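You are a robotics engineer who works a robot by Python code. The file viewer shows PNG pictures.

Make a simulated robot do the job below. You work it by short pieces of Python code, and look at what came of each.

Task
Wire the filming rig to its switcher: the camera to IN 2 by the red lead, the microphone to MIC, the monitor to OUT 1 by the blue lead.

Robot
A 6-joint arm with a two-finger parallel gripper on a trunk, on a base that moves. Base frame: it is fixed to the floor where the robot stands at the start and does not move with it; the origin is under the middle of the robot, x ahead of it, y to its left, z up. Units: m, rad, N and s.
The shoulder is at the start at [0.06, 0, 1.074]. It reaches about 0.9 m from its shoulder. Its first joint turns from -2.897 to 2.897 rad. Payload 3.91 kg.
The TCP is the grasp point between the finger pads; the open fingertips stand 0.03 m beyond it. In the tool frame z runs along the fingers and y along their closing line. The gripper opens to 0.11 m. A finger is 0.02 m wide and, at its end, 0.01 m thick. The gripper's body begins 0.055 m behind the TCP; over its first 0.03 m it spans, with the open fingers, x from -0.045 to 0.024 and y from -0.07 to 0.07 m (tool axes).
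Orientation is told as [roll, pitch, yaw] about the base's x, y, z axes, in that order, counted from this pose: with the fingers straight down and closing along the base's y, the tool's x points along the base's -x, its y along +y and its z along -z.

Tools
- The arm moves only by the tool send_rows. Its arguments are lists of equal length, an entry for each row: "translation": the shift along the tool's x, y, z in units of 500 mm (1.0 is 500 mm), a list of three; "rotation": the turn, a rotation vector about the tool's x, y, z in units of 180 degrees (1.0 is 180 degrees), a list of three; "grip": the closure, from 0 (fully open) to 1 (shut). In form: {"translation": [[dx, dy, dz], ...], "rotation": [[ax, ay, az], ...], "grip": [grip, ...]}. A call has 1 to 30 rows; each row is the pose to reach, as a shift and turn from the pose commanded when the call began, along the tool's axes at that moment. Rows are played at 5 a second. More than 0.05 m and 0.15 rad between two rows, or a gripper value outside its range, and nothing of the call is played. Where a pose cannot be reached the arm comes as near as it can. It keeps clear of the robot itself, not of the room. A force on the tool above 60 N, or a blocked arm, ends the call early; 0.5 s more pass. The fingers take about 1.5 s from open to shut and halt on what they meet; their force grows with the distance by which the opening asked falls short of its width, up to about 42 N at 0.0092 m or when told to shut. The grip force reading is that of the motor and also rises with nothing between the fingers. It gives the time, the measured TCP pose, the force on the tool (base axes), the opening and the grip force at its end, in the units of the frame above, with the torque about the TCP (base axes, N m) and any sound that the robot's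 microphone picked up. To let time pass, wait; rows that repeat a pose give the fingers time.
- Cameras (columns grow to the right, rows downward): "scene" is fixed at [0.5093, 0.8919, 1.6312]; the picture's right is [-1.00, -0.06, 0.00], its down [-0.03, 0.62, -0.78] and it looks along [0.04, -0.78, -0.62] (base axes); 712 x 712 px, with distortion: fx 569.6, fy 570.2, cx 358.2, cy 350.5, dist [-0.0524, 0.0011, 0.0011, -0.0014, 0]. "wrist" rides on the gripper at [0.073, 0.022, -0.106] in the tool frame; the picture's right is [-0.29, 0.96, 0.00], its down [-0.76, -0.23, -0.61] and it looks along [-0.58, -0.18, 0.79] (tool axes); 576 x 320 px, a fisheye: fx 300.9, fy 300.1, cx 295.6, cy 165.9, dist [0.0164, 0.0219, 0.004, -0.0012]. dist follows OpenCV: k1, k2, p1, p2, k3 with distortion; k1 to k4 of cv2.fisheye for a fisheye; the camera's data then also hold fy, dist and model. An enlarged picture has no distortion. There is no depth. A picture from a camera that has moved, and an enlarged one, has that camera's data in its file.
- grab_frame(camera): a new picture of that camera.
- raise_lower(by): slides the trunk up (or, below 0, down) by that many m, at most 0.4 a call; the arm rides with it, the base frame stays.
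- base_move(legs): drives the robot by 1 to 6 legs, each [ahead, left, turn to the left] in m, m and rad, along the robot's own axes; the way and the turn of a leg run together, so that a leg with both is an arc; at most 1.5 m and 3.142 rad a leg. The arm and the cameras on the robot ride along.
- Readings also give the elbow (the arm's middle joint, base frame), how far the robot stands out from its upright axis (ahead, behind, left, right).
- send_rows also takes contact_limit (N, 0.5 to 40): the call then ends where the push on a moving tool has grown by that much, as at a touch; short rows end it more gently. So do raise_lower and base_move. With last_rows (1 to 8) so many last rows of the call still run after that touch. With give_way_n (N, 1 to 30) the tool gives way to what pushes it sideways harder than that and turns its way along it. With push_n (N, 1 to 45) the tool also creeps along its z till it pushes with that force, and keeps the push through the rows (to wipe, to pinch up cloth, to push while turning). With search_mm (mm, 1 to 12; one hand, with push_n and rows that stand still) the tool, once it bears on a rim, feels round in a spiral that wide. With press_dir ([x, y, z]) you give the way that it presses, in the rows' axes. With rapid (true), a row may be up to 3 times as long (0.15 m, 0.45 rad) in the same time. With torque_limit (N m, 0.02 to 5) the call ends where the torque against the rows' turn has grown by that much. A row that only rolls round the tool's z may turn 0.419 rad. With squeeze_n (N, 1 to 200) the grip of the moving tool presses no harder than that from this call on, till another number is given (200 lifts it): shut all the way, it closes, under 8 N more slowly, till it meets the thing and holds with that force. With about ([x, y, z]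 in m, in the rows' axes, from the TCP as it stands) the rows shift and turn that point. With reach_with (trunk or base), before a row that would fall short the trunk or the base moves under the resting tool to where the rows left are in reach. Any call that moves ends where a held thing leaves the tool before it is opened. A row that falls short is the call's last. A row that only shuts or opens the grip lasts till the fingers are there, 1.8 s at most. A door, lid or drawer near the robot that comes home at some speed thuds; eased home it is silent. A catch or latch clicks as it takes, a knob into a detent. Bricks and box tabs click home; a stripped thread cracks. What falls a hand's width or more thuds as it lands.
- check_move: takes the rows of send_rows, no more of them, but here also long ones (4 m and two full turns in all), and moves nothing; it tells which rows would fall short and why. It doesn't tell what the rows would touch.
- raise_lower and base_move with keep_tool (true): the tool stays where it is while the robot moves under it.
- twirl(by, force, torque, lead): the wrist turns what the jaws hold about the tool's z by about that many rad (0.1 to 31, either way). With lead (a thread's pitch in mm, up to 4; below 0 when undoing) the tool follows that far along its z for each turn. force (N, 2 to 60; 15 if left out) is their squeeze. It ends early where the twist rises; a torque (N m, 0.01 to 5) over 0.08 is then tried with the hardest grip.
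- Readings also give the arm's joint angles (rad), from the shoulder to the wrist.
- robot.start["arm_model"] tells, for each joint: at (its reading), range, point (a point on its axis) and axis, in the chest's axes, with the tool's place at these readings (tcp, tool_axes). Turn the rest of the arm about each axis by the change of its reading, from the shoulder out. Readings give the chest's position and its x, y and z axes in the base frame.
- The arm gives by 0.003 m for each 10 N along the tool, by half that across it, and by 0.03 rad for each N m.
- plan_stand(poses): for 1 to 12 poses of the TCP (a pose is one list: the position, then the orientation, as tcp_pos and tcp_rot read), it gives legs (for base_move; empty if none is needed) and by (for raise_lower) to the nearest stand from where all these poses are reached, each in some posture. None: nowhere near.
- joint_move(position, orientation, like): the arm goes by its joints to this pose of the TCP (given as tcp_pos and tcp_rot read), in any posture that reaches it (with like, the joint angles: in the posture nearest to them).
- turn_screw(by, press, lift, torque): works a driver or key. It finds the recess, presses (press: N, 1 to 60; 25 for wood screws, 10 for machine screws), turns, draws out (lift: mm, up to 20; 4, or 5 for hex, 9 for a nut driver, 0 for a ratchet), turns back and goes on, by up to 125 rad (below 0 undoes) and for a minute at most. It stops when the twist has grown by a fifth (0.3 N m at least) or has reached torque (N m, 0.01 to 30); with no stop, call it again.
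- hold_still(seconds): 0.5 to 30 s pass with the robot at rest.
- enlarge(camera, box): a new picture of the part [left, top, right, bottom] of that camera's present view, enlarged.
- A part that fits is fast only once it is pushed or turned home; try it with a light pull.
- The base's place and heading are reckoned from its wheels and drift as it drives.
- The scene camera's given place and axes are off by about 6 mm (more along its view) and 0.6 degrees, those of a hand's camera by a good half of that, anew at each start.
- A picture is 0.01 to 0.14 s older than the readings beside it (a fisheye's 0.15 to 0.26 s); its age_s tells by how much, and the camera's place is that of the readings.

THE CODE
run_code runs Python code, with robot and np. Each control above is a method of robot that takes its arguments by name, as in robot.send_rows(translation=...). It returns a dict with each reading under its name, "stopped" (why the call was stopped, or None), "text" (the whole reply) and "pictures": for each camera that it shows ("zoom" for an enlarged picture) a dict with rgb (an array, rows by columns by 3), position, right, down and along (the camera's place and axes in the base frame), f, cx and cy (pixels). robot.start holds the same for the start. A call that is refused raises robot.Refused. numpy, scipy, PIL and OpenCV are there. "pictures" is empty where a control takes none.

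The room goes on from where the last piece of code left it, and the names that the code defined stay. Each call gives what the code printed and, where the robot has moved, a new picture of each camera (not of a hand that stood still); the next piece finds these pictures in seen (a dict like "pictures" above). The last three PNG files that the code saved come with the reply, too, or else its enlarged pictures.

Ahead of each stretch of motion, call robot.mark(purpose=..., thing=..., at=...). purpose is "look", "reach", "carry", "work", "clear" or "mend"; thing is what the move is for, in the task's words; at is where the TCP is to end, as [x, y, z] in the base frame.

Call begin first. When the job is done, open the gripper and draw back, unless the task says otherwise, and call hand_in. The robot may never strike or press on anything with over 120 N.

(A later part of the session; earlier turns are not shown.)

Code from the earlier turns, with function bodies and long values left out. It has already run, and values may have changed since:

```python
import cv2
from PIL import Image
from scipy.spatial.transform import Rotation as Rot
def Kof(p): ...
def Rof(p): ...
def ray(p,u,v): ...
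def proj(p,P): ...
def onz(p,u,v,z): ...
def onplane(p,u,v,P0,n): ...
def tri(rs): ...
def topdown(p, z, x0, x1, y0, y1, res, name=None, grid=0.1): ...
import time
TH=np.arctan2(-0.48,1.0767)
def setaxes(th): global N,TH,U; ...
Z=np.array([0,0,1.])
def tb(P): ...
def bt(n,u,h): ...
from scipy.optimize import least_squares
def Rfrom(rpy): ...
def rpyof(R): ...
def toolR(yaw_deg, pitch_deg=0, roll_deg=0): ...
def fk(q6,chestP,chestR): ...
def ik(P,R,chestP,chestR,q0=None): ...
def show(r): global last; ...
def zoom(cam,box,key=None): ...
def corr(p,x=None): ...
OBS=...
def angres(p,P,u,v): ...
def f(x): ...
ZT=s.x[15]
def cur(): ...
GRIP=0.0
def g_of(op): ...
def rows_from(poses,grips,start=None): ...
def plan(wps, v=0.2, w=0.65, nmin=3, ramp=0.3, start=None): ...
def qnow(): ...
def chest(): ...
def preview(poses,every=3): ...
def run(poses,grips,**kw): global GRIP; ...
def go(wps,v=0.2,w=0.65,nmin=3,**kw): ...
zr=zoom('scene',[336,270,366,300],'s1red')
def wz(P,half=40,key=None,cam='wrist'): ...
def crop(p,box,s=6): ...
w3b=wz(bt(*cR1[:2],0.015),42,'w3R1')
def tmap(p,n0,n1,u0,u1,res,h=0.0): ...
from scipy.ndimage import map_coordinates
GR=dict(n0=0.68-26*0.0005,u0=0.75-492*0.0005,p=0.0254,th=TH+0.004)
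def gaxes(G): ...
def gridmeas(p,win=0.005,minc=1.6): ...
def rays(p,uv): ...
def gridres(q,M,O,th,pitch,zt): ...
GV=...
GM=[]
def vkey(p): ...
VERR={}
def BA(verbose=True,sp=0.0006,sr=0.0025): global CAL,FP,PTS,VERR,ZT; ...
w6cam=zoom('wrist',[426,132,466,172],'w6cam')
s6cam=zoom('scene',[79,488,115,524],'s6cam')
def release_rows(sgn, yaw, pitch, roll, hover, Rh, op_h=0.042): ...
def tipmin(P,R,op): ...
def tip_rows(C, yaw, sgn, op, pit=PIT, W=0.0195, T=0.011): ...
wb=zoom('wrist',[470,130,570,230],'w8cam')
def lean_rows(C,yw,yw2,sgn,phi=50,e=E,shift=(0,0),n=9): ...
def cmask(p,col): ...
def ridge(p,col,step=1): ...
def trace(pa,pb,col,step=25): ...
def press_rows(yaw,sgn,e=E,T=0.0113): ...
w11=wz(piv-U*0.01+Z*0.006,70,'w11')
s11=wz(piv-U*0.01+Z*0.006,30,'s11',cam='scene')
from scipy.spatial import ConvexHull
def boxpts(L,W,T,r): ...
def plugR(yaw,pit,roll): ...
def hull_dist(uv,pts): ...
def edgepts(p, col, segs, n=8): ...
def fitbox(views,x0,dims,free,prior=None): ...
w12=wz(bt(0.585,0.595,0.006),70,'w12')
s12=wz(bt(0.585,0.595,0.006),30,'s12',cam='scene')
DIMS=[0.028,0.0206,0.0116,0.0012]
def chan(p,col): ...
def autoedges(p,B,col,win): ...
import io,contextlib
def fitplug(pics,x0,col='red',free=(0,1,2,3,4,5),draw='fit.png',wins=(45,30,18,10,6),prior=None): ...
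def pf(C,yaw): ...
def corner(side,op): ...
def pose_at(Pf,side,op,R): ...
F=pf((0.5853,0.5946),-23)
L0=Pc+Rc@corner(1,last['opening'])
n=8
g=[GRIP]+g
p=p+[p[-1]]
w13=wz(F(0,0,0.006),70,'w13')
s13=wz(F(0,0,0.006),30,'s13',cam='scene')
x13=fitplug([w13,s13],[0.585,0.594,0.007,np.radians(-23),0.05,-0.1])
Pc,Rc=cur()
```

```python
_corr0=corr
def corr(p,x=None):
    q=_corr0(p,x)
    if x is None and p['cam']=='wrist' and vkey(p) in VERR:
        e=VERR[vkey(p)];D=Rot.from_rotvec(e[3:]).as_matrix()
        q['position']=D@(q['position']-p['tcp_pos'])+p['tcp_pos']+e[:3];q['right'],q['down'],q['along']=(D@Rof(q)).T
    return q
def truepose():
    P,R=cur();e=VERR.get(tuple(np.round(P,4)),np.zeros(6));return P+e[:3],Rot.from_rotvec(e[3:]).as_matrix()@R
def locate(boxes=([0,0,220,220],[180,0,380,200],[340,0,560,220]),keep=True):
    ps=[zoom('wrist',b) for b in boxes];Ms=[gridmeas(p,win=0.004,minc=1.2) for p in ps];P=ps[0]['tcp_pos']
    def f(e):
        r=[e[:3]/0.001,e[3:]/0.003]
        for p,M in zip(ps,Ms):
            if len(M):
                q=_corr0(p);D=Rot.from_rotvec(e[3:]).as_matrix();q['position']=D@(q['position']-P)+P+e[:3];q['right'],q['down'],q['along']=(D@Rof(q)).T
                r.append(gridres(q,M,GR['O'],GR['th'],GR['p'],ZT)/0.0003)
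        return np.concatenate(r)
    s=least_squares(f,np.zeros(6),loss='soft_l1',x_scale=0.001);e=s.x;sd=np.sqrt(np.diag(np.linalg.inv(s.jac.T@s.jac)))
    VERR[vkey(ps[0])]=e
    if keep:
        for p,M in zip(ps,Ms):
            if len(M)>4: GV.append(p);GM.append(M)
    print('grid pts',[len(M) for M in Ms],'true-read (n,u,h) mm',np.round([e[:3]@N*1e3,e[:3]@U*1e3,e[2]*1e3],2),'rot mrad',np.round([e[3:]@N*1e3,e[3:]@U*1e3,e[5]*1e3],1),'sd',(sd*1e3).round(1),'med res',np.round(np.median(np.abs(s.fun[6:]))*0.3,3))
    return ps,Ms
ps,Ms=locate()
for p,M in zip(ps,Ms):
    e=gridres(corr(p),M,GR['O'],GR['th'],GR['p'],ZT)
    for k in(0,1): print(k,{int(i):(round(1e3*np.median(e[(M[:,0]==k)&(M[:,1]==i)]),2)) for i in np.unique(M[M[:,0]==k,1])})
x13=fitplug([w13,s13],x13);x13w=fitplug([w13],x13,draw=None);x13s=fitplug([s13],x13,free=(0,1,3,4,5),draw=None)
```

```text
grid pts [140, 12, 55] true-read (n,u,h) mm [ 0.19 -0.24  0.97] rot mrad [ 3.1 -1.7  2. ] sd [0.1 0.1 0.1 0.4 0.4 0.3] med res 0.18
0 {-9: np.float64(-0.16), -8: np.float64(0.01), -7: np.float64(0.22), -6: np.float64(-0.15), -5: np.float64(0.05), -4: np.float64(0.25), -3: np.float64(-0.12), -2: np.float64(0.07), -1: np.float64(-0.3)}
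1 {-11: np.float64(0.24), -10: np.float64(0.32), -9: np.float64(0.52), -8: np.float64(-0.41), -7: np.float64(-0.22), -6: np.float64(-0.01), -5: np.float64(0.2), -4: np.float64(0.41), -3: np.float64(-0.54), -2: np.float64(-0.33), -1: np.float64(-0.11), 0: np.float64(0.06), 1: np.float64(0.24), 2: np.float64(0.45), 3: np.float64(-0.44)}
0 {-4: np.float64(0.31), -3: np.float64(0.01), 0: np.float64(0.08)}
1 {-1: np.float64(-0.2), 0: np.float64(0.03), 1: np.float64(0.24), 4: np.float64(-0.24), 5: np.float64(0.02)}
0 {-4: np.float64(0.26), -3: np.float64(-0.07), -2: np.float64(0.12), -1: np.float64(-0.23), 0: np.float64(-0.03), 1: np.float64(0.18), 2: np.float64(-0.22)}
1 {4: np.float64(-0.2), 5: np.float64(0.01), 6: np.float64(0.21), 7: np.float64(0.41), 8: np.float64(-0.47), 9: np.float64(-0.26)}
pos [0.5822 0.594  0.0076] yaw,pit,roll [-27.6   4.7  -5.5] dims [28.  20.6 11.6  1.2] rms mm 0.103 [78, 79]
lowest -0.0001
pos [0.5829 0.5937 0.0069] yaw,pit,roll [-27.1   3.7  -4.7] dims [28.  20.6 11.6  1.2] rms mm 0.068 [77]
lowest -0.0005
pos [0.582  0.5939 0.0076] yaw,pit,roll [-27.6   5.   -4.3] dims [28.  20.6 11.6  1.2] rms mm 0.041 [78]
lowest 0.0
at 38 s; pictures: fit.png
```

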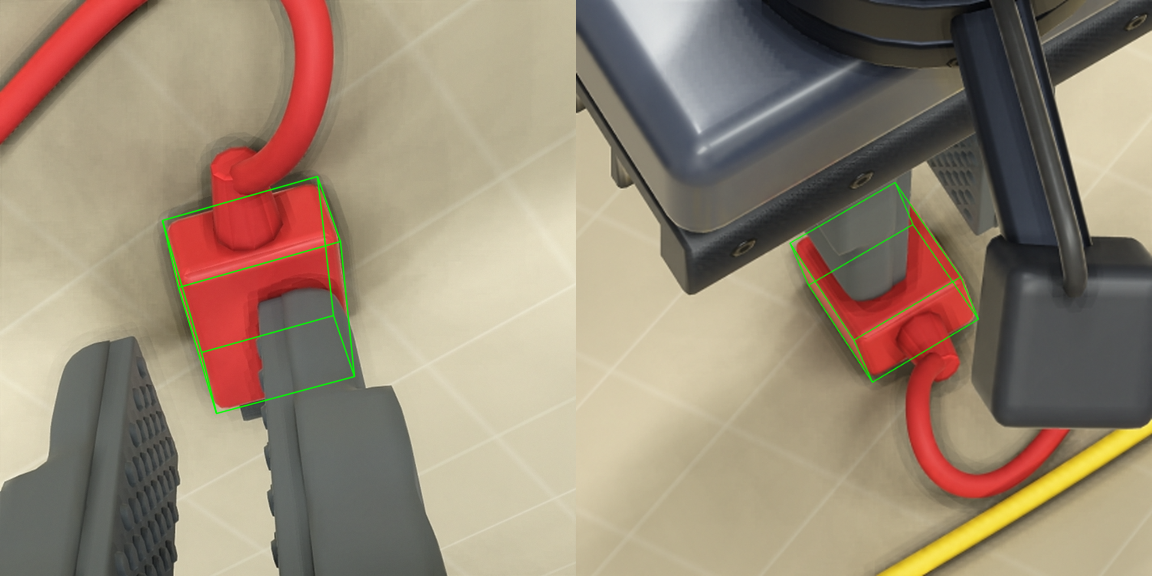

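```python
LOFF={}
def gridres(q,M,O,th,pitch,zt,raw=False):
    d=rays(q,M[:,2:]);P=q['position']+d*((zt-q['position'][2])/d[:,2])[:,None]
    gn=np.array([np.cos(th),np.sin(th),0]);gu=np.array([-np.sin(th),np.cos(th),0])
    e=np.where(M[:,0]==0,(P-O)@gn,(P-O)@gu)-M[:,1]*pitch
    return e if raw else e-LARR[M[:,0].astype(int),M[:,1].astype(int)+40]
LARR=np.zeros((2,80))
def learn_lines():
    acc={}
    for p,M in zip(GV,GM):
        if len(M)<20: continue
        e=gridres(corr(p),M,GR['O'],GR['th'],GR['p'],ZT,raw=True)
        for (k,i,_,_),v in zip(M,e): acc.setdefault((int(k),int(i)),[]).append(v)
    for k in(0,1):
        I=np.array(sorted(i for kk,i in acc if kk==k and len(acc[k,i])>=3));y=np.array([np.median(acc[k,i]) for i in I]);best=None
        for qq in np.arange(0.0004,0.0014,0.0000005):
            fr=(I*0.0254/qq)
            for ph in np.arange(0,1,0.05):
                m=qq*(np.round(fr+ph)-fr-ph);res=y-m;res-=res.mean();c_=np.mean(np.abs(res))
                if best is None or c_<best[0]: best=(c_,qq,ph)
        c_,qq,ph=best;ii=np.arange(-40,40);fr=ii*0.0254/qq;LARR[k]=qq*(np.round(fr+ph)-fr-ph);print(k,len(I),best,np.mean(np.abs(y-y.mean())))
learn_lines()
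def BA2(**k):
    global corr
    keep=corr;
    try: BA(**k)
    finally: corr=keep
OBS.update({'camTL':[(w6cam,467,231),(s6cam,216,401)],'camTR':[(w6cam,334,401),(s6cam,450,179)],'camBL':[(w6cam,262,174),(s6cam,281,534),(wb,258,201)],'camBR':[(w6cam,125,331),(s6cam,510,313)]})
OBS['camTL'].append((wb,319,298))
t0=time.time();BA();print(time.time()-t0)
```

```text
0 14 (np.float64(1.4527617761205719e-05), np.float64(0.0005565000000000038), np.float64(0.1)) 0.0001437660668239488
1 45 (np.float64(3.844954598811433e-05), np.float64(0.001023500000000015), np.float64(0.9500000000000001)) 0.00027791265697174307
cost 36.68933657058846 n 1973 
scene [-0.0007  0.0047  0.0033  0.0029 -0.0017 -0.0021] 
hand [-0.0012 -0.0014 -0.0009 -0.0006  0.0028 -0.0116] [0.0005 0.0003 0.0006 0.0011 0.0011 0.0014] 
drift [-0.0001 -0.0005 -0.0006] ZT 0.8602788016222641 +- 0.0006 plug w 0.01936582614017356 fing [-0.0001  0.0008 -0.001 ] 
grid [0.8148 0.1826 0.    ] -24.175389999012648 0.025418007911218315
[0.3   0.532 0.339] [-0.3 -0.4  0.1 -1.1  0.8  0.9]
[0.063 0.322 0.339] [-0.  -0.   0.  -0.2  0.  -0. ]
[ 0.668 -0.012  0.117] [ 0.1 -0.1  0.5 -0.6  0.9  0.7]
[ 0.687 -0.035  0.065] [-0.5 -0.2  1.  -0.1 -0.9 -0.3]
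[0.599 0.606 0.033] [-0.1  0.  -0.5 -0.6  1.1  0.1]
[0.598 0.59  0.046] [-0.9 -0.9 -0.   0.1  0.8  0.7]
[0.598 0.606 0.038] [ 0.2  1.5 -1.1 -1.1  0.7  1. ]
[0.572 0.588 0.046] [ 0.2 -0.3  0.9  1.2 -2.7  0.8]
s 420 0.125; s 41 0.128; s 1 0.016; w 82 0.022; w 10 0.021; w 14 0.014; w 28 0.035; w 7 0.044; w 234 0.028; s 345 0.022; s 139 0.04; s 220 0.016; w 20 0.014; w 16 0.033; w 6 0.02; w 16 0.021; w 62 0.013; w 140 0.02; w 12 0.044; w 55 0.018; 
matL [ 0.3802  0.84   -0.0001]
matR [ 0.3793 -0.3017 -0.    ]
y1 [0.4509 0.4034 0.0064]
y2 [0.4137 0.4155 0.0064]
y1b [0.4672 0.4523 0.0066]
y2b [0.4301 0.4643 0.0066]
R1tip [ 0.702  -0.0605  0.0156]
R1f [ 0.6973 -0.0521  0.0193]
R1r [ 0.6843 -0.0297  0.0192]
R2tip [ 0.6664 -0.0796  0.0163]
R2f [ 0.6618 -0.0714  0.0194]
R2r [ 0.6492 -0.0484  0.0194]
monc [ 0.701  -0.0989 -0.0001]
camTL [0.6999 0.7546 0.056 ]
camTR [0.6998 0.7245 0.0562]
camBL [0.6999 0.7547 0.034 ]
camBR [0.7    0.7246 0.0338]
17.825634241104126
at 38 s; pictures: none, as the robot has not moved
```

```python
def inplug(x,P): return plugR(*x[3:6]).T@(P-bt(*x[:3]))
def report(x):
    P,R=truepose();op=last['opening']
    for nm,s_ in(('L',1),('R',-1)):
        c_=P+R@corner(s_,op);print(nm,'rear corner tb',tb(c_),'in plug (a,l,t) mm',(inplug(x,c_)*1e3).round(1),'front corner',(inplug(x,P+R@np.array([-0.01,s_*op/2,0.03]))*1e3).round(1))
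    M=plugR(*x[3:6]).T@R;print('closing dir in plug',M[:,1].round(3),'tool z in plug',M[:,2].round(3))
x13=fitplug([w13,s13],x13,draw=None);report(x13)
```

```text
pos [0.5831 0.5933 0.0075] yaw,pit,roll [-27.5   4.5  -5.3] dims [28.  20.6 11.6  1.2] rms mm 0.095 [77, 79]
lowest -0.0001
L rear corner tb [0.5758 0.5935 0.0153] in plug (a,l,t) mm [-7.1 -3.9  6.9] front corner [11.  -3.1 15.4]
R rear corner tb [0.571  0.5821 0.0154] in plug (a,l,t) mm [ -6.2 -16.1   5.9] front corner [ 11.9 -15.4  14.4]
closing dir in plug [-0.079  0.994  0.081] tool z in plug [ 0.417  0.107 -0.903]
at 38 s; pictures: none, as the robot has not moved
```

```python
def rel_run(poses,grips,**kw):
    # poses are meant in the true frame: rows are counted from the true pose
    global GRIP
    r=robot.send_rows(**rows_from(poses,grips,truepose()),**kw);GRIP=float(grips[-1]);show(r)
    return r
def look(C,x0=None,col='red',loc=True,sc=True,**k):
    if loc: locate()
    w=wz(C,70);pics=[w]
    if sc: pics.append(wz(C,30,cam='scene'))
    x=fitplug(pics,x0,col,**k);report(x);return x
P,R=truepose();L0=P+R@corner(1,last['opening']);YW=-27.5
Ld=L0-Z*0.0024
p=[pose_at(L0-Z*0.0012,1,0.0123,toolR(-25,20,-3)),pose_at(Ld,1,0.0123,toolR(YW,20,-6)),pose_at(Ld,1,0.0123,toolR(YW,20,-6))]
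g=[GRIP]*3
for op in (0.0075,0.003): p.append(pose_at(Ld,1,op,toolR(YW,20,-6)));g.append(g_of(op))
p.append(p[-1]);g.append(g[-1])
r=rel_run(p,g)
x14=look(bt(*x13[:3]),x13)
```

```text
t 39.9 stop None | tb [0.5751 0.5949 0.0452] rpy [ -6.5 -19.7 -49.4] F(n,u,z) [-1.2 -2.9  5.3] T [-0.06, 0.01, 0.02] open 0.0024 gf 0.0 q [-0.824, 0.906, 0.0, 1.307, -0.44, 0.981, 1.541]
grid pts [213, 22, 50] true-read (n,u,h) mm [0.81 0.44 0.3 ] rot mrad [-0.6 -1.2 -0.5] sd [0.  0.1 0.  0.2 0.2 0.1] med res 0.022
pos [0.5844 0.5914 0.0061] yaw,pit,roll [-28.2   2.2  -5.3] dims [28.  20.6 11.6  1.2] rms mm 0.101 [57, 34]
lowest -0.001
L rear corner tb [0.5756 0.593  0.014 ] in plug (a,l,t) mm [-8.8 -3.4  7.2] front corner [ 9.8 -3.2 14.7]
R rear corner tb [0.5745 0.5909 0.0142] in plug (a,l,t) mm [-8.8 -5.8  7.2] front corner [ 9.8 -5.6 14.8]
closing dir in plug [-0.007  1.    -0.014] tool z in plug [ 0.376 -0.01  -0.927]
at 40 s; pictures: scene, wrist, fit.png
```

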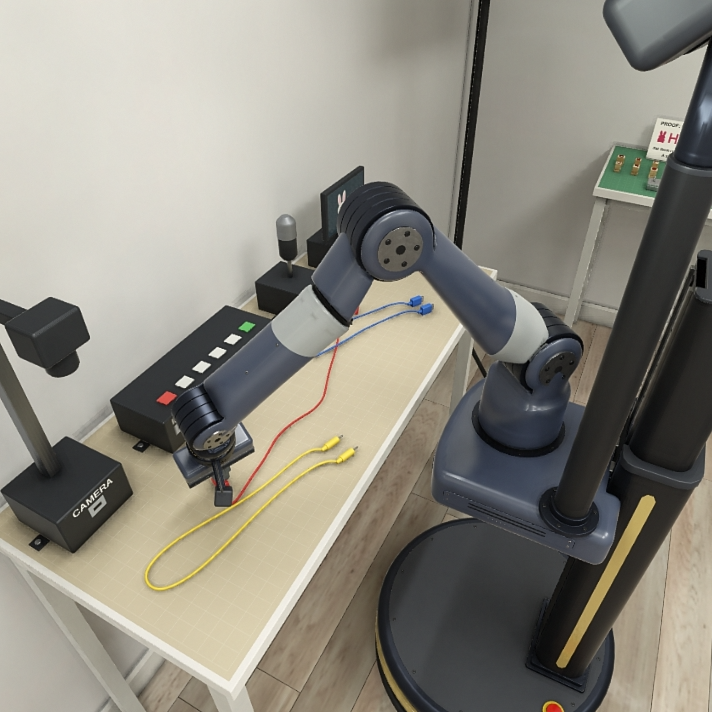

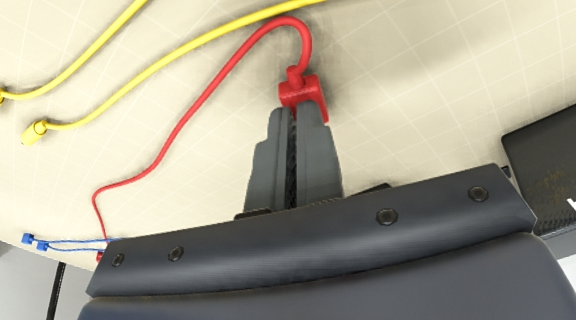

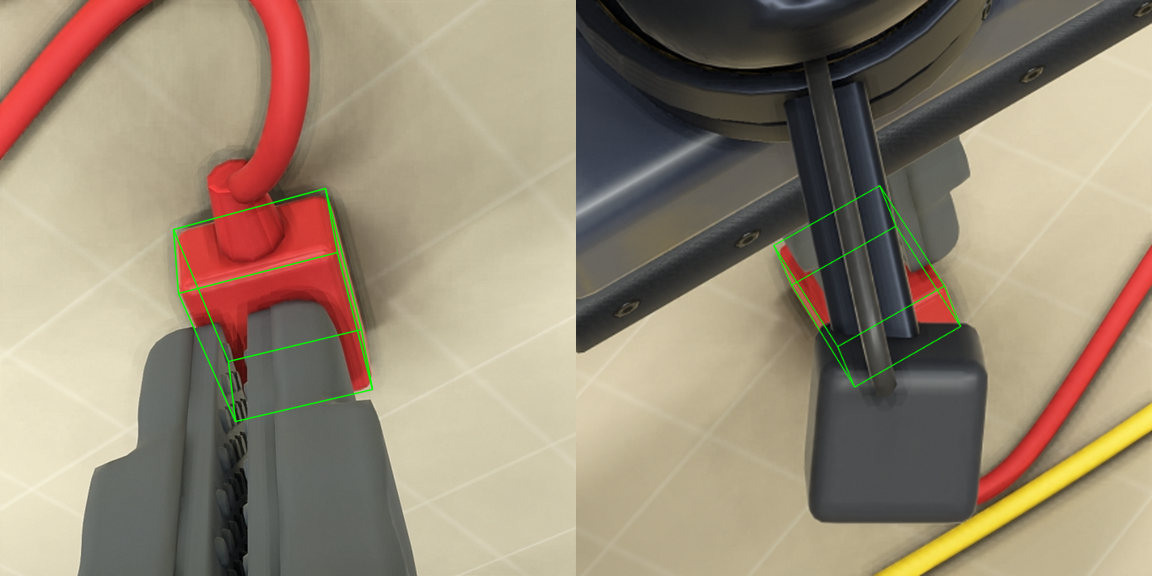

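```python
P,R=truepose();R0c=P+R@corner(-1,last['opening'])+Z*0.001;YW=-28
p=[pose_at(R0c,-1,0.0024,toolR(YW,20,-2)),pose_at(R0c,-1,0.0024,toolR(YW,20,2))];g=[GRIP,GRIP]
ops=[0.007,0.012,0.017,0.0218]
for op in ops: p.append(pose_at(R0c,-1,op,toolR(YW,20,2)))
g+=[GRIP]+[g_of(o) for o in ops[:-1]]
for ro in (0,-3,-9,-15): p.append(pose_at(R0c,-1,ops[-1],toolR(YW,20,ro)));g.append(g_of(ops[-1]))
r=rel_run(p,g)
x15=look(bt(*x14[:3]),x14,sc=False)
```

```text
t 42.3 stop None | tb [0.5826 0.6082 0.0398] rpy [-15.8 -19.3 -46.8] F(n,u,z) [0.7 0.6 0.1] T [0.0, 0.01, 0.0] open 0.0223 gf 0.1 q [-0.846, 1.014, 0.0, 1.121, -0.429, 1.208, 1.485]
grid pts [86, 15, 19] true-read (n,u,h) mm [ 0.42 -1.19 -0.87] rot mrad [-1.5 -5.1 -1.9] sd [0.2 0.3 0.2 0.7 1.  0.3] med res 0.902
pos [0.585  0.5903 0.003 ] yaw,pit,roll [-28.    2.1  -4.3] dims [28.  20.6 11.6  1.2] rms mm 0.234 [80]
lowest -0.0039
L rear corner tb [0.5852 0.6089 0.0055] in plug (a,l,t) mm [-8.6 16.4  3.4] front corner [ 9.9 17.5 10.9]
R rear corner tb [0.575  0.5899 0.0113] in plug (a,l,t) mm [-8.9 -5.6  7.5] front corner [ 9.6 -4.4 15. ]
closing dir in plug [ 0.014  0.983 -0.183] tool z in plug [ 0.378 -0.174 -0.909]
at 42 s; pictures: scene, wrist, fit.png
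```

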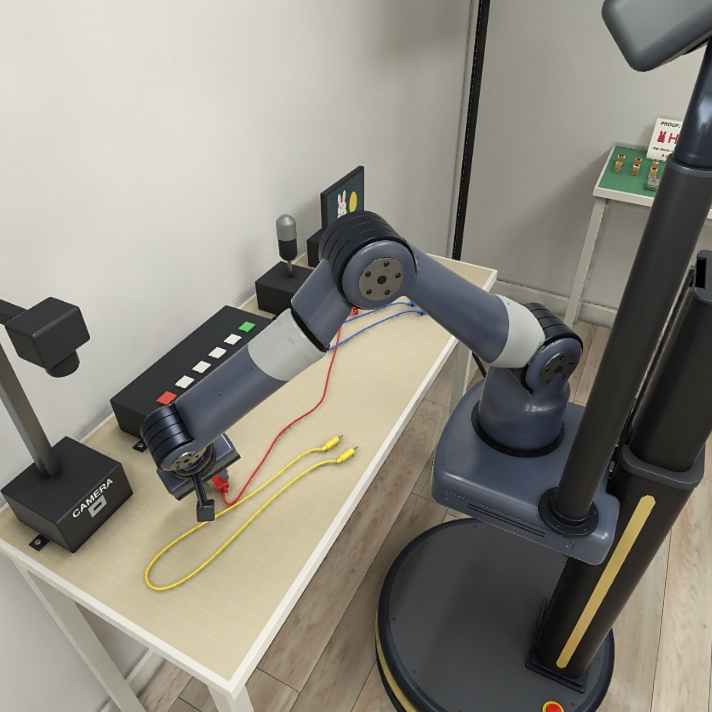

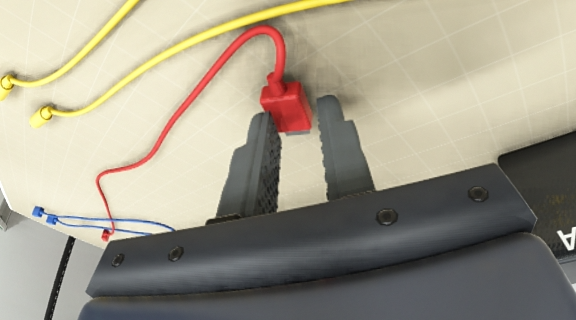

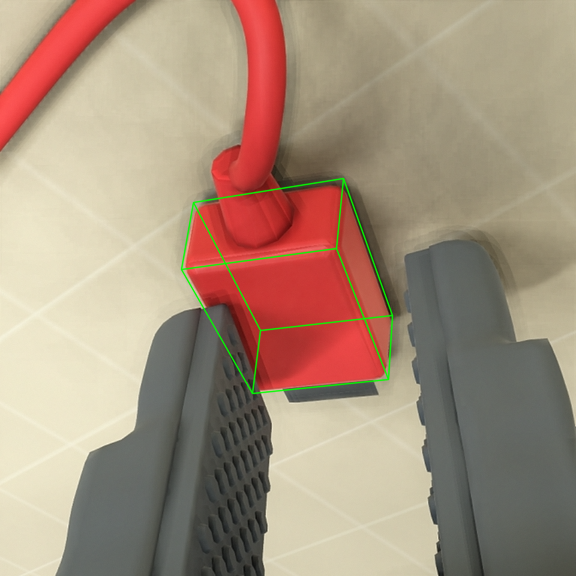

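```python
rr=robot.grab_frame(camera='wrist');print([k for k in rr],rr['text']);print({k:v for k,v in rr['pictures']['wrist'].items() if k!='rgb'})
print([(p['position'],p['age_s']) for p in GV[-3:]])
for _ in range(3): GV.pop();GM.pop()
VERR.pop(tuple(np.round(last['tcp_pos'],4)))
ps,Ms=locate(keep=False)
for p,M in zip(ps,Ms):
    e=gridres(corr(p),M,GR['O'],GR['th'],GR['p'],ZT)
    for k in(0,1): print(k,{int(i):float(round(1e3*np.median(e[(M[:,0]==k)&(M[:,1]==i)]),2)) for i in np.unique(M[M[:,0]==k,1])})
```

```text
['stopped', 'text', 'taken', 'pictures'] taken
{'position': array([0.7475, 0.424 , 0.9652]), 'right': array([ 0.9178,  0.3666, -0.1522]), 'down': array([ 0.3042, -0.4033,  0.863 ]), 'along': array([ 0.255 , -0.8384, -0.4818]), 'f': 300.9, 'cx': 295.6, 'cy': 165.9, 'fy': 300.1, 'dist': array([ 0.0164,  0.0219,  0.004 , -0.0012]), 'model': 'fisheye', 'age_s': 0.212}
[(array([0.7475, 0.424 , 0.9652]), 0.212), (array([0.7475, 0.424 , 0.9652]), 0.212), (array([0.7475, 0.424 , 0.9652]), 0.212)]
grid pts [88, 15, 19] true-read (n,u,h) mm [ 0.36 -1.23 -0.81] rot mrad [-1.4 -6.1 -1.8] sd [0.1 0.2 0.2 0.6 0.9 0.3] med res 0.968
0 {-11: 0.29, -10: 0.49, -9: -1.73, -8: -0.8, -7: -2.54, -6: 0.02, -5: 1.15, -4: 1.2, -3: 2.61, -2: 1.3, -1: -2.65, 0: -1.49}
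1 {-5: 0.88, -4: 4.76, 2: -2.19, 3: -0.71}
0 {-4: 0.02, -3: 2.74, -2: 3.39, -1: -0.2, 0: 0.2}
1 {1: -2.05, 5: 0.82}
0 {-3: -3.05, -2: -0.07}
1 {4: 1.27, 5: 1.02, 6: 0.37, 7: -0.74, 8: -2.42}
at 42 s; pictures: 149_zoom.png, 150_zoom.png, 151_zoom.png
```

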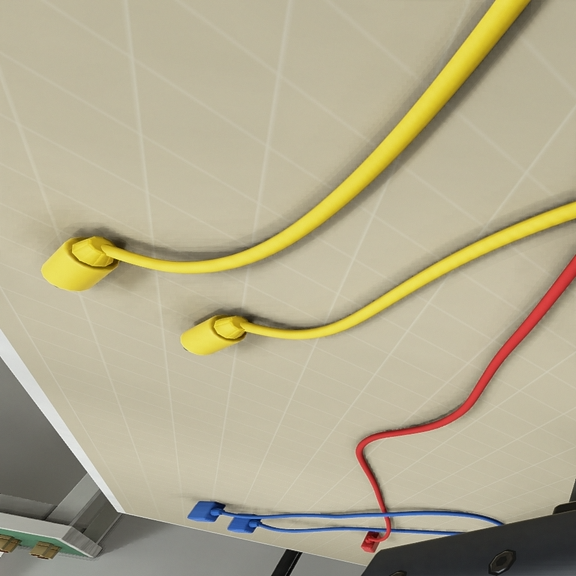

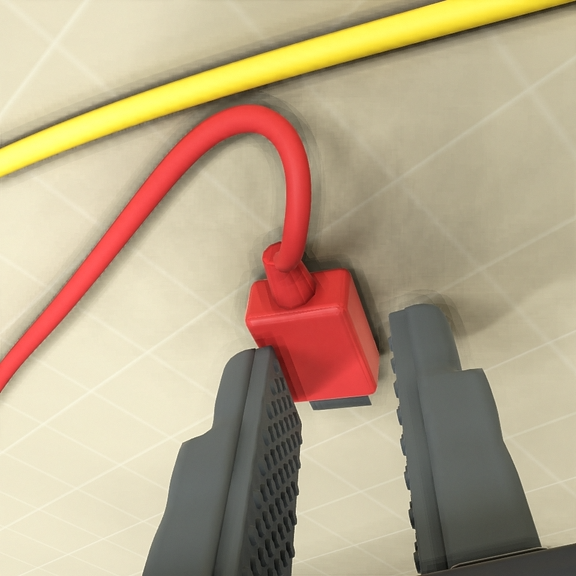

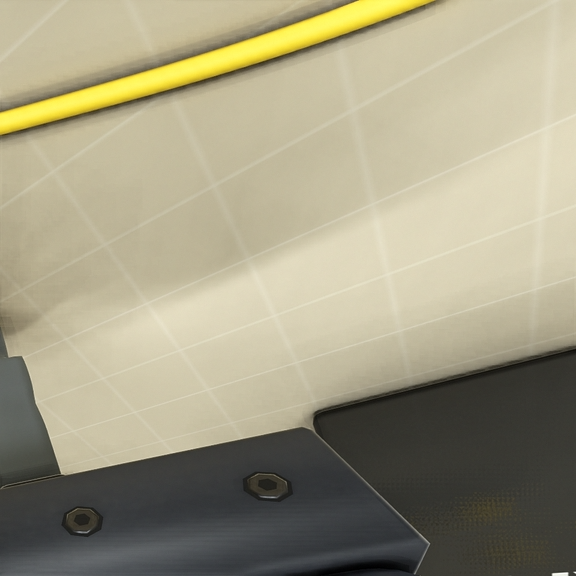

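```python
VERR.pop(tuple(np.round(last['tcp_pos'],4)))
r=show(robot.hold_still(seconds=0.5));print(r['text'])
x15=look(bt(*x14[:3]),x14,sc=True)
```

```text
t 42.8 stop None | tb [0.5826 0.6082 0.0399] rpy [-15.8 -19.4 -46.9] F(n,u,z) [ 0.4 -0.1  0. ] T [0.04, -0.05, 0.0] open 0.0223 gf 0.0 q [-0.846, 1.014, 0.0, 1.121, -0.431, 1.206, 1.485]
clock: 42.8
tcp_pos: [0.7801, 0.3173, 0.9002]
tcp_rot: [-0.275, -0.339, -0.818]
contact_force: [0.3, -0.2, 0.0]
mean force: [0.07, -0.2, -0.26]
ft_torque: [0.04, -0.05, 0.0]
opening: 0.0223
grasp_force: 0.0
joint angles: [-0.846, 1.014, 0.0, 1.121, -0.431, 1.206, 1.485]
elbow: [0.5306, 0.2921, 1.2921]
trunk travel left (down, up): [-0.514, 0.076]
robot x, y, heading: [0.2065, 0.1942, -0.423]
stands out: [0.507, 0.296, 0.485, 0.296]
chest position: [0.2091, 0.1958, 1.074]
chest axes: [[0.9122, -0.4098, -0.0007], [0.4098, 0.9122, -0.0015], [0.0012, 0.0011, 1.0]]
grid pts [257, 25, 36] true-read (n,u,h) mm [ 0.06 -0.1   0.83] rot mrad [ 0.3  0.1 -0.1] sd [0.  0.1 0.  0.1 0.2 0.1] med res 0.032
pos [0.5843 0.5918 0.0055] yaw,pit,roll [-28.4   3.8  -1.5] dims [28.  20.6 11.6  1.2] rms mm 0.22 [81, 82]
lowest -0.0014
L rear corner tb [0.5847 0.61   0.0073] in plug (a,l,t) mm [-8.4 16.2  1.7] front corner [ 9.9 17.8  9.6]
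R rear corner tb [0.5745 0.591  0.013 ] in plug (a,l,t) mm [-8.7 -5.5  6.8] front corner [ 9.6 -3.9 14.8]
closing dir in plug [ 0.013  0.973 -0.23 ] tool z in plug [ 0.405 -0.215 -0.889]
at 43 s; pictures: scene, wrist, fit.png
```

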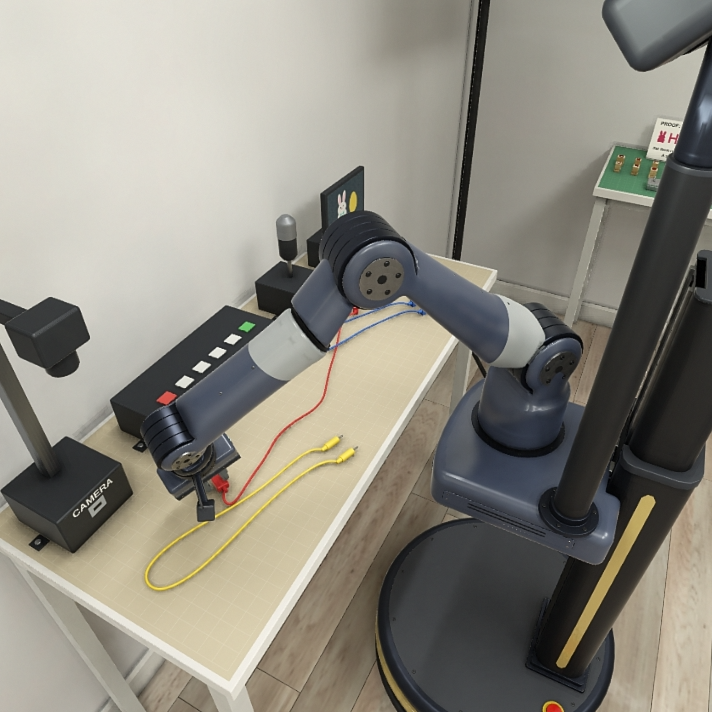

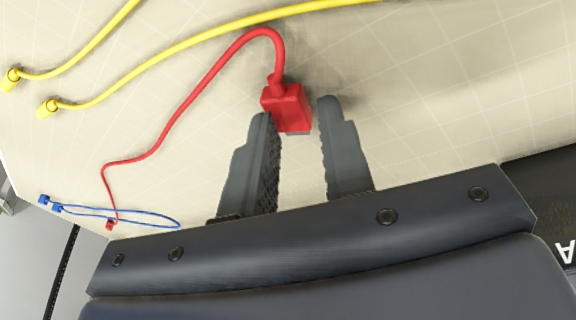

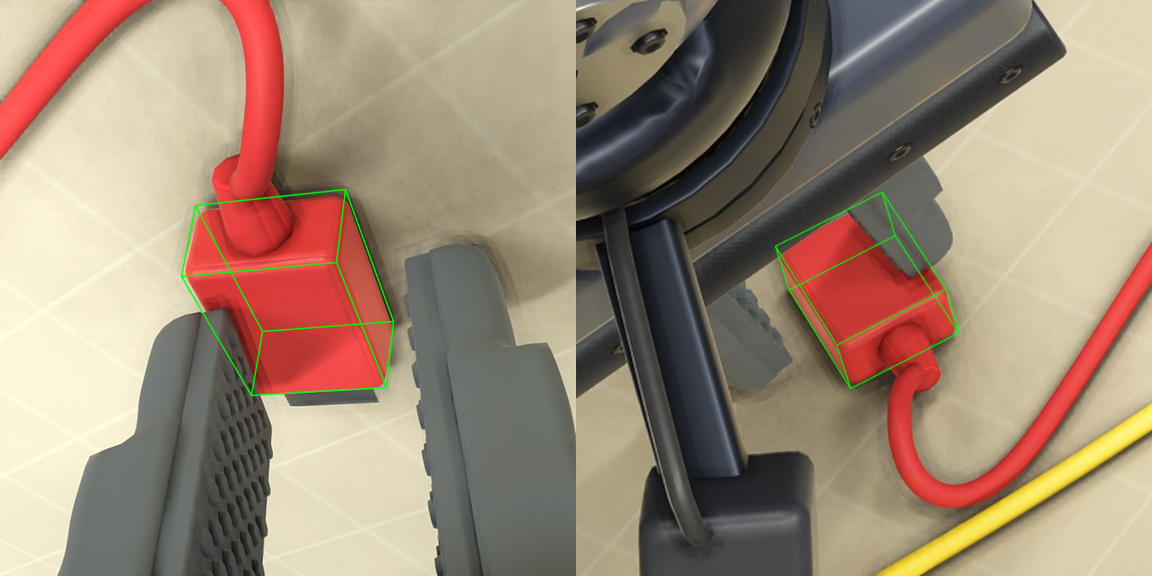

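```python
w15=wz(bt(*x15[:3]),50,'w15');s15=wz(bt(*x15[:3]),20,'s15',cam='scene')
xa=fitplug([w15,s15],x15,free=range(9),wins=(14,8,6,6))
xb=fitplug([w3b,zr],[0.6907,-0.041,0.01,np.radians(-60),0,np.pi/2],free=range(9),wins=(20,10,6,6),draw='fit2.png')
xc=fitplug([w11,s11],[0.5853,0.5946,0.006,np.radians(-24),0.05,-0.05],free=range(9),wins=(20,10,6,6),draw=None)
P,R=truepose();q=corr(w15)
print([proj(q,P+R@np.array([0.01,s_*0.0223/2,0.029])).round(0) for s_ in(1,-1)])
Image.fromarray(w15['rgb']).save('c.png')
```

```text
pos [0.5837 0.5925 0.0064] yaw,pit,roll [-26.7  -0.7  -1. ] dims [26.6 20.5 11.5  1.2] rms mm 0.108 [75, 78]
lowest 0.0003
pos [ 0.6904 -0.04    0.0098] yaw,pit,roll [-60.4   1.3  90.3] dims [27.3 20.9 11.6  1.2] rms mm 0.074 [65, 108]
lowest -0.0009
pos [0.5855 0.5944 0.0069] yaw,pit,roll [-24.    2.9  -2.6] dims [27.5 20.5 11.7  1.2] rms mm 0.116 [71, 79]
lowest -0.0
[array([[433., 247.]]), array([[195., 311.]])]
at 43 s; pictures: fit.png, fit2.png, c.png
```

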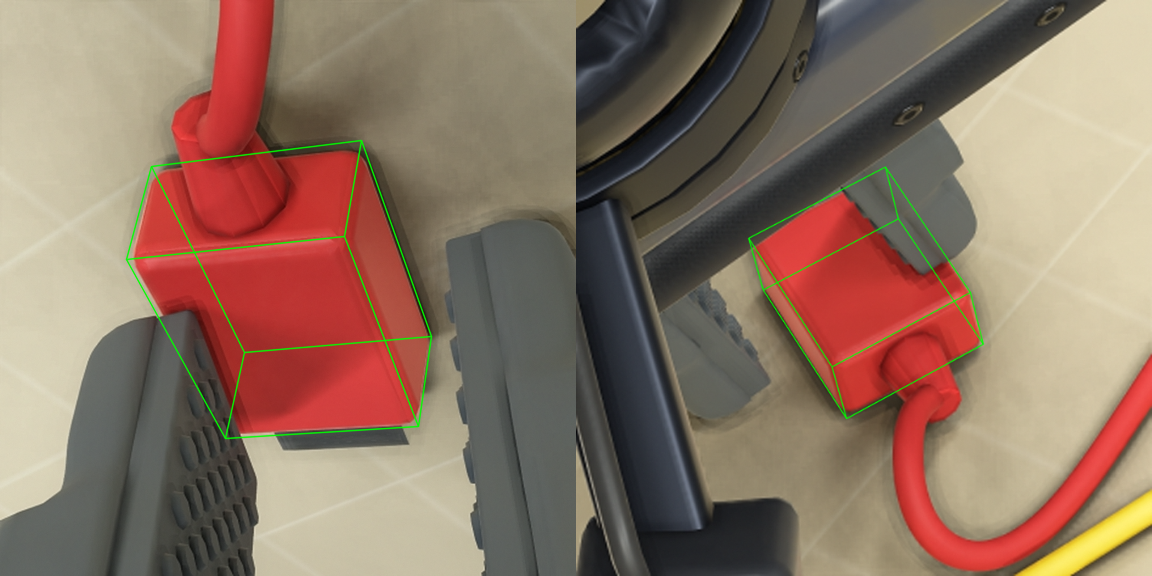

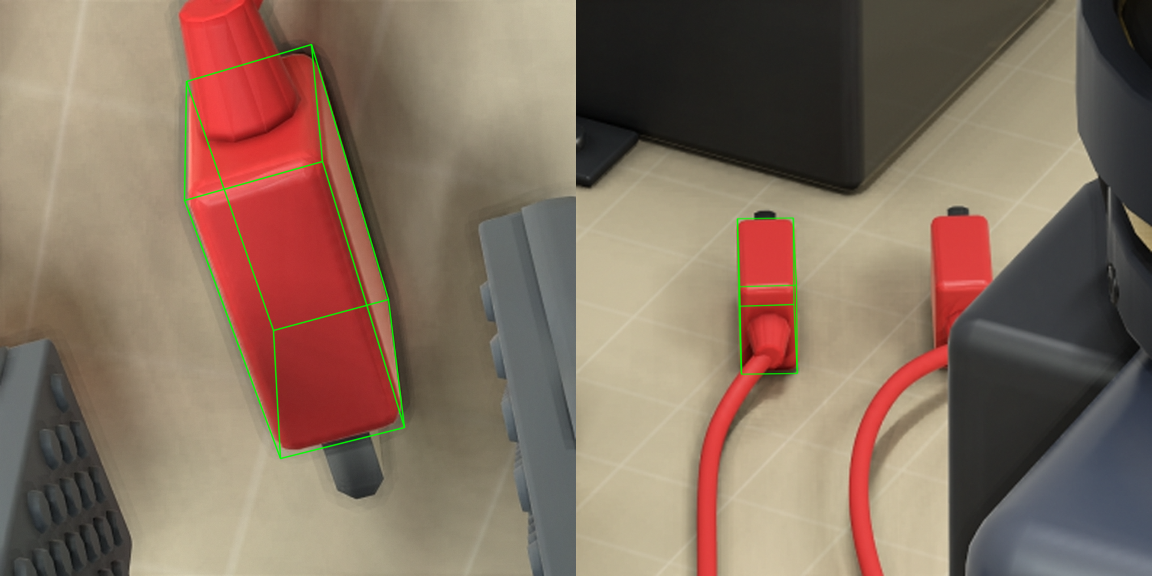

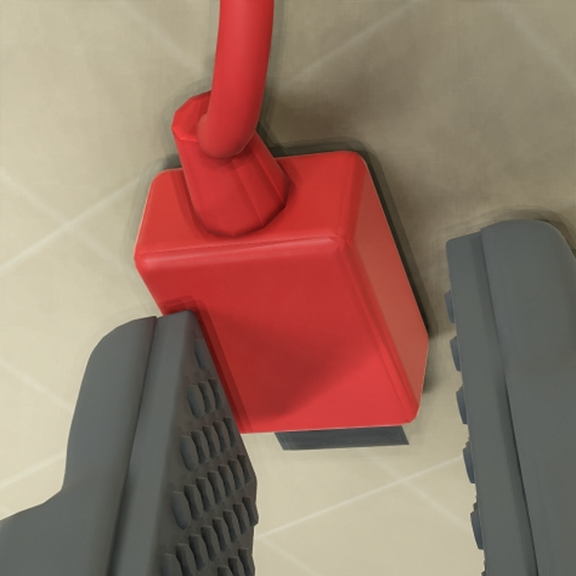

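```python
DIMS=[0.0271,0.0205,0.0115,0.0012]
P,R=truepose();F=pf((0,0),-27.5);l=F(0,1,0)-F(0,0,0)
R=toolR(-27.3,20,-15)
p=[(P-l*a*1e-3-Z*b*1e-3,R) for a,b in [(1.5,0),(3.5,0),(5.3,0),(6.0,0.3),(6.0,1.5),(5.6,2.8),(5.5,3.0)]]
r=rel_run(p,[GRIP]*len(p))
x16=look(bt(*xa[:3]),xa,sc=True,wins=(30,20,12,8,6))
```

```text
t 44.2 stop None | tb [0.5809 0.6023 0.0384] rpy [-15.9 -19.5 -45.7] F(n,u,z) [ 0.5 -0.9  3.5] T [-0.11, 0.06, 0.05] open 0.0224 gf 0.6 q [-0.845, 1.004, 0.0, 1.148, -0.44, 1.185, 1.477]
grid pts [271, 27, 35] true-read (n,u,h) mm [ 0.97 -0.77  0.46] rot mrad [-1.4  1.6 -1.4] sd [0.  0.1 0.  0.1 0.2 0.1] med res 0.037
pos [0.5832 0.5917 0.0058] yaw,pit,roll [-28.4   0.   -0.8] dims [27.1 20.5 11.5  1.2] rms mm 0.179 [81, 81]
lowest -0.0001
L rear corner tb [0.5839 0.6034 0.0054] in plug (a,l,t) mm [-4.9 10.6 -0.2] front corner [13.8 12.8  6.5]
R rear corner tb [0.574  0.5841 0.0113] in plug (a,l,t) mm [ -4.4 -11.1   5.4] front corner [14.3 -8.9 12.1]
closing dir in plug [-0.022  0.969 -0.247] tool z in plug [ 0.351 -0.224 -0.909]
at 44 s; pictures: scene, wrist, fit.png
```

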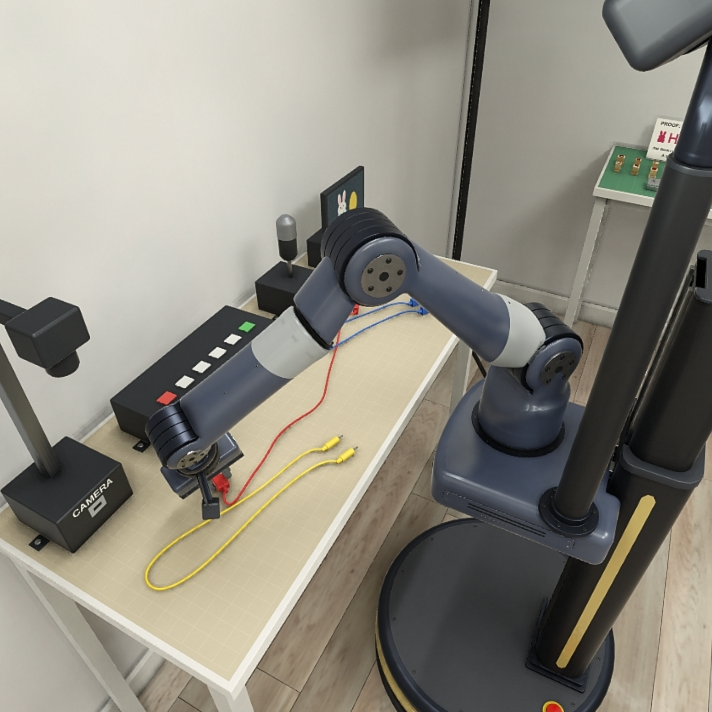

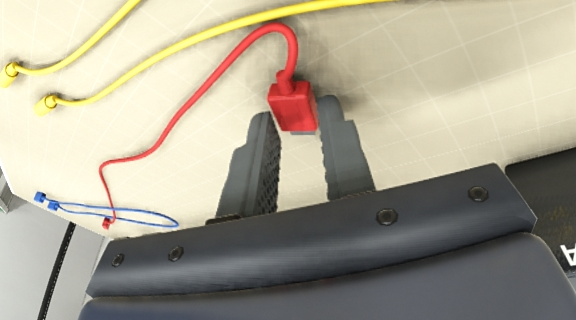

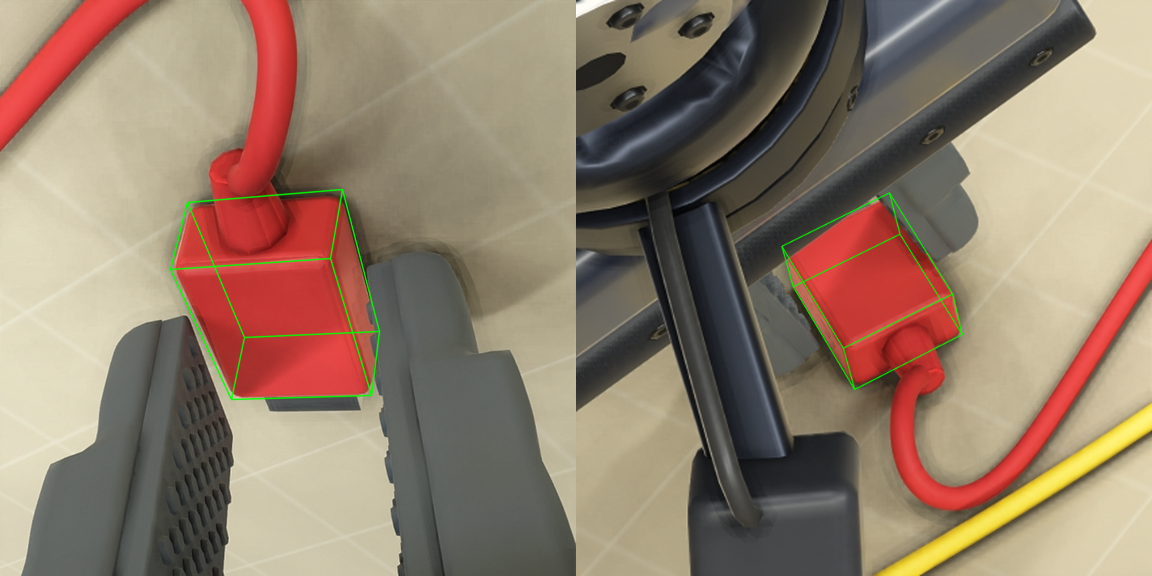

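```python
P,R=truepose();Rc0=P+R@corner(-1,0.0224);F=pf((0,0),-28);a_=F(1,0,0)-F(0,0,0);l=F(0,1,0)-F(0,0,0)
p=[pose_at(Rc0+1e-3*(da*a_-dr*l+dz*Z),-1,0.0224,toolR(-28,20,ro)) for da,dr,dz,ro in [(0,0,1.3,-12),(-1.5,0,1.6,-8),(-3.2,1,1.5,-6.5),(-4,2,1.2,-6),(-4,2.3,0,-6),(-4,2.4,-1.5,-6),(-4,2.4,-2.7,-6),(-4,2.4,-3,-6)]]
r=rel_run(p,[GRIP]*len(p))
x17=look(bt(*x16[:3]),x16,sc=True,wins=(30,20,12,8,6))
```

```text
t 46.0 stop None | tb [0.5741 0.5981 0.0398] rpy [ -6.8 -20.1 -49.6] F(n,u,z) [ 1.2 -2.1 11.1] T [-0.18, 0.12, 0.0] open 0.0226 gf 1.5 q [-0.833, 0.922, 0.0, 1.293, -0.443, 0.99, 1.555]
grid pts [219, 16, 45] true-read (n,u,h) mm [-0.44  0.7  -0.43] rot mrad [-0.6 -0.   1.2] sd [0.  0.1 0.  0.2 0.2 0.1] med res 0.024
pos [0.5815 0.5908 0.0075] yaw,pit,roll [-28.1  -1.7  13.3] dims [27.1 20.5 11.5  1.2] rms mm 0.12 [82, 44]
lowest -0.0006
L rear corner tb [0.5781 0.6052 0.0067] in plug (a,l,t) mm [-9.8 10.7 -3. ] front corner [ 9.2 13.   2.9]
R rear corner tb [0.5677 0.5853 0.0092] in plug (a,l,t) mm [ -9.5 -10.6   4.6] front corner [ 9.4 -8.3 10.5]
closing dir in plug [-0.009  0.942 -0.337] tool z in plug [ 0.318 -0.317 -0.894]
at 46 s; pictures: scene, wrist, fit.png
```

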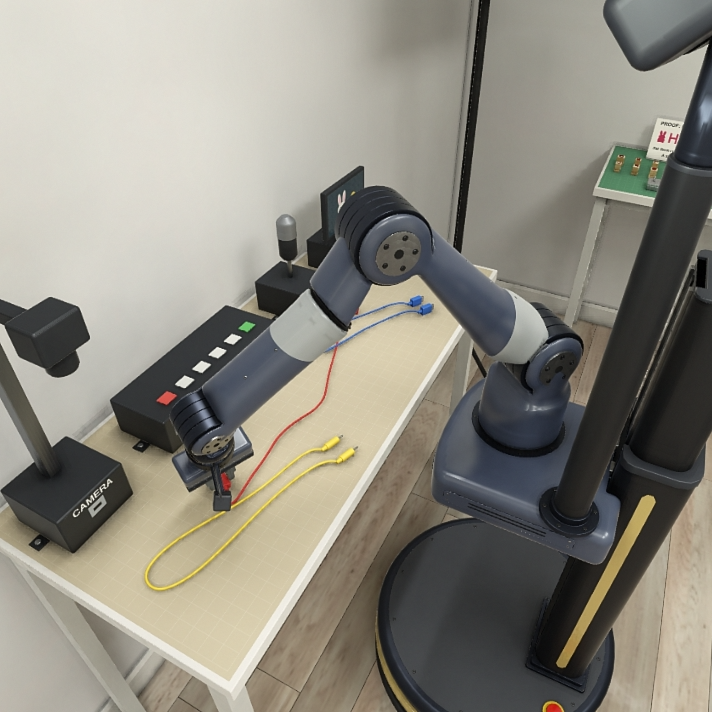

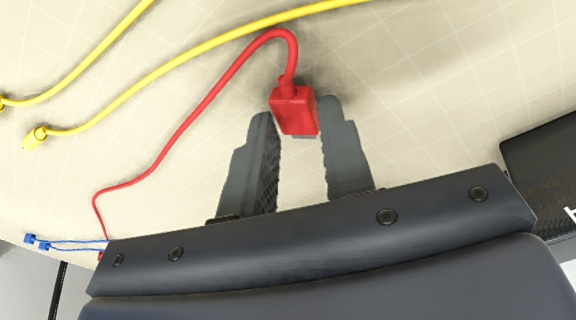

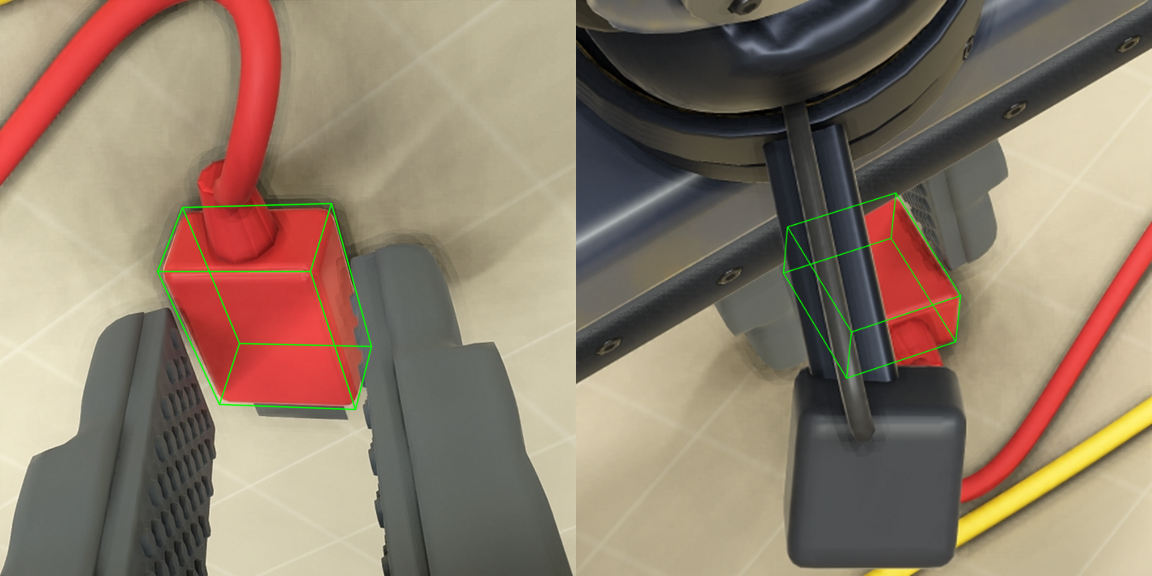

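```python
P,R=truepose()
p=[(P+1e-3*(dl*l+dz*Z),R) for dl,dz in [(1,0.2),(2.3,0.6),(3.5,1.2),(4,1.8),(4,2.0)]]
r=rel_run(p,[GRIP]*len(p))
x18=look(bt(*x17[:3]),np.r_[x17[:5],0.05],sc=True,wins=(30,20,12,8,6))
```

```text
t 47.6 stop None | tb [0.5747 0.6008 0.0405] rpy [ -6.6 -19.9 -49.6] F(n,u,z) [ 0.2 -2.2  7.4] T [-0.08, 0.14, 0.01] open 0.0225 gf 1.5 q [-0.834, 0.923, 0.0, 1.285, -0.44, 0.993, 1.553]
grid pts [144, 16, 46] true-read (n,u,h) mm [ 0.08 -1.67  0.01] rot mrad [-8.4  3.1  0.6] sd [0.1 0.1 0.  0.4 0.4 0.1] med res 0.018
pos [0.5819 0.5928 0.0057] yaw,pit,roll [-28.4  -0.8   0.6] dims [27.1 20.5 11.5  1.2] rms mm 0.079 [77, 49]
lowest -0.0003
L rear corner tb [0.5791 0.6053 0.0078] in plug (a,l,t) mm [-8.4  9.7  2.2] front corner [10.4 10.8  8.7]
R rear corner tb [0.5687 0.5855 0.0104] in plug (a,l,t) mm [ -8.1 -12.6   5. ] front corner [ 10.7 -11.5  11.6]
closing dir in plug [-0.013  0.992 -0.128] tool z in plug [ 0.333 -0.116 -0.936]
at 48 s; pictures: scene, wrist, fit.png
```

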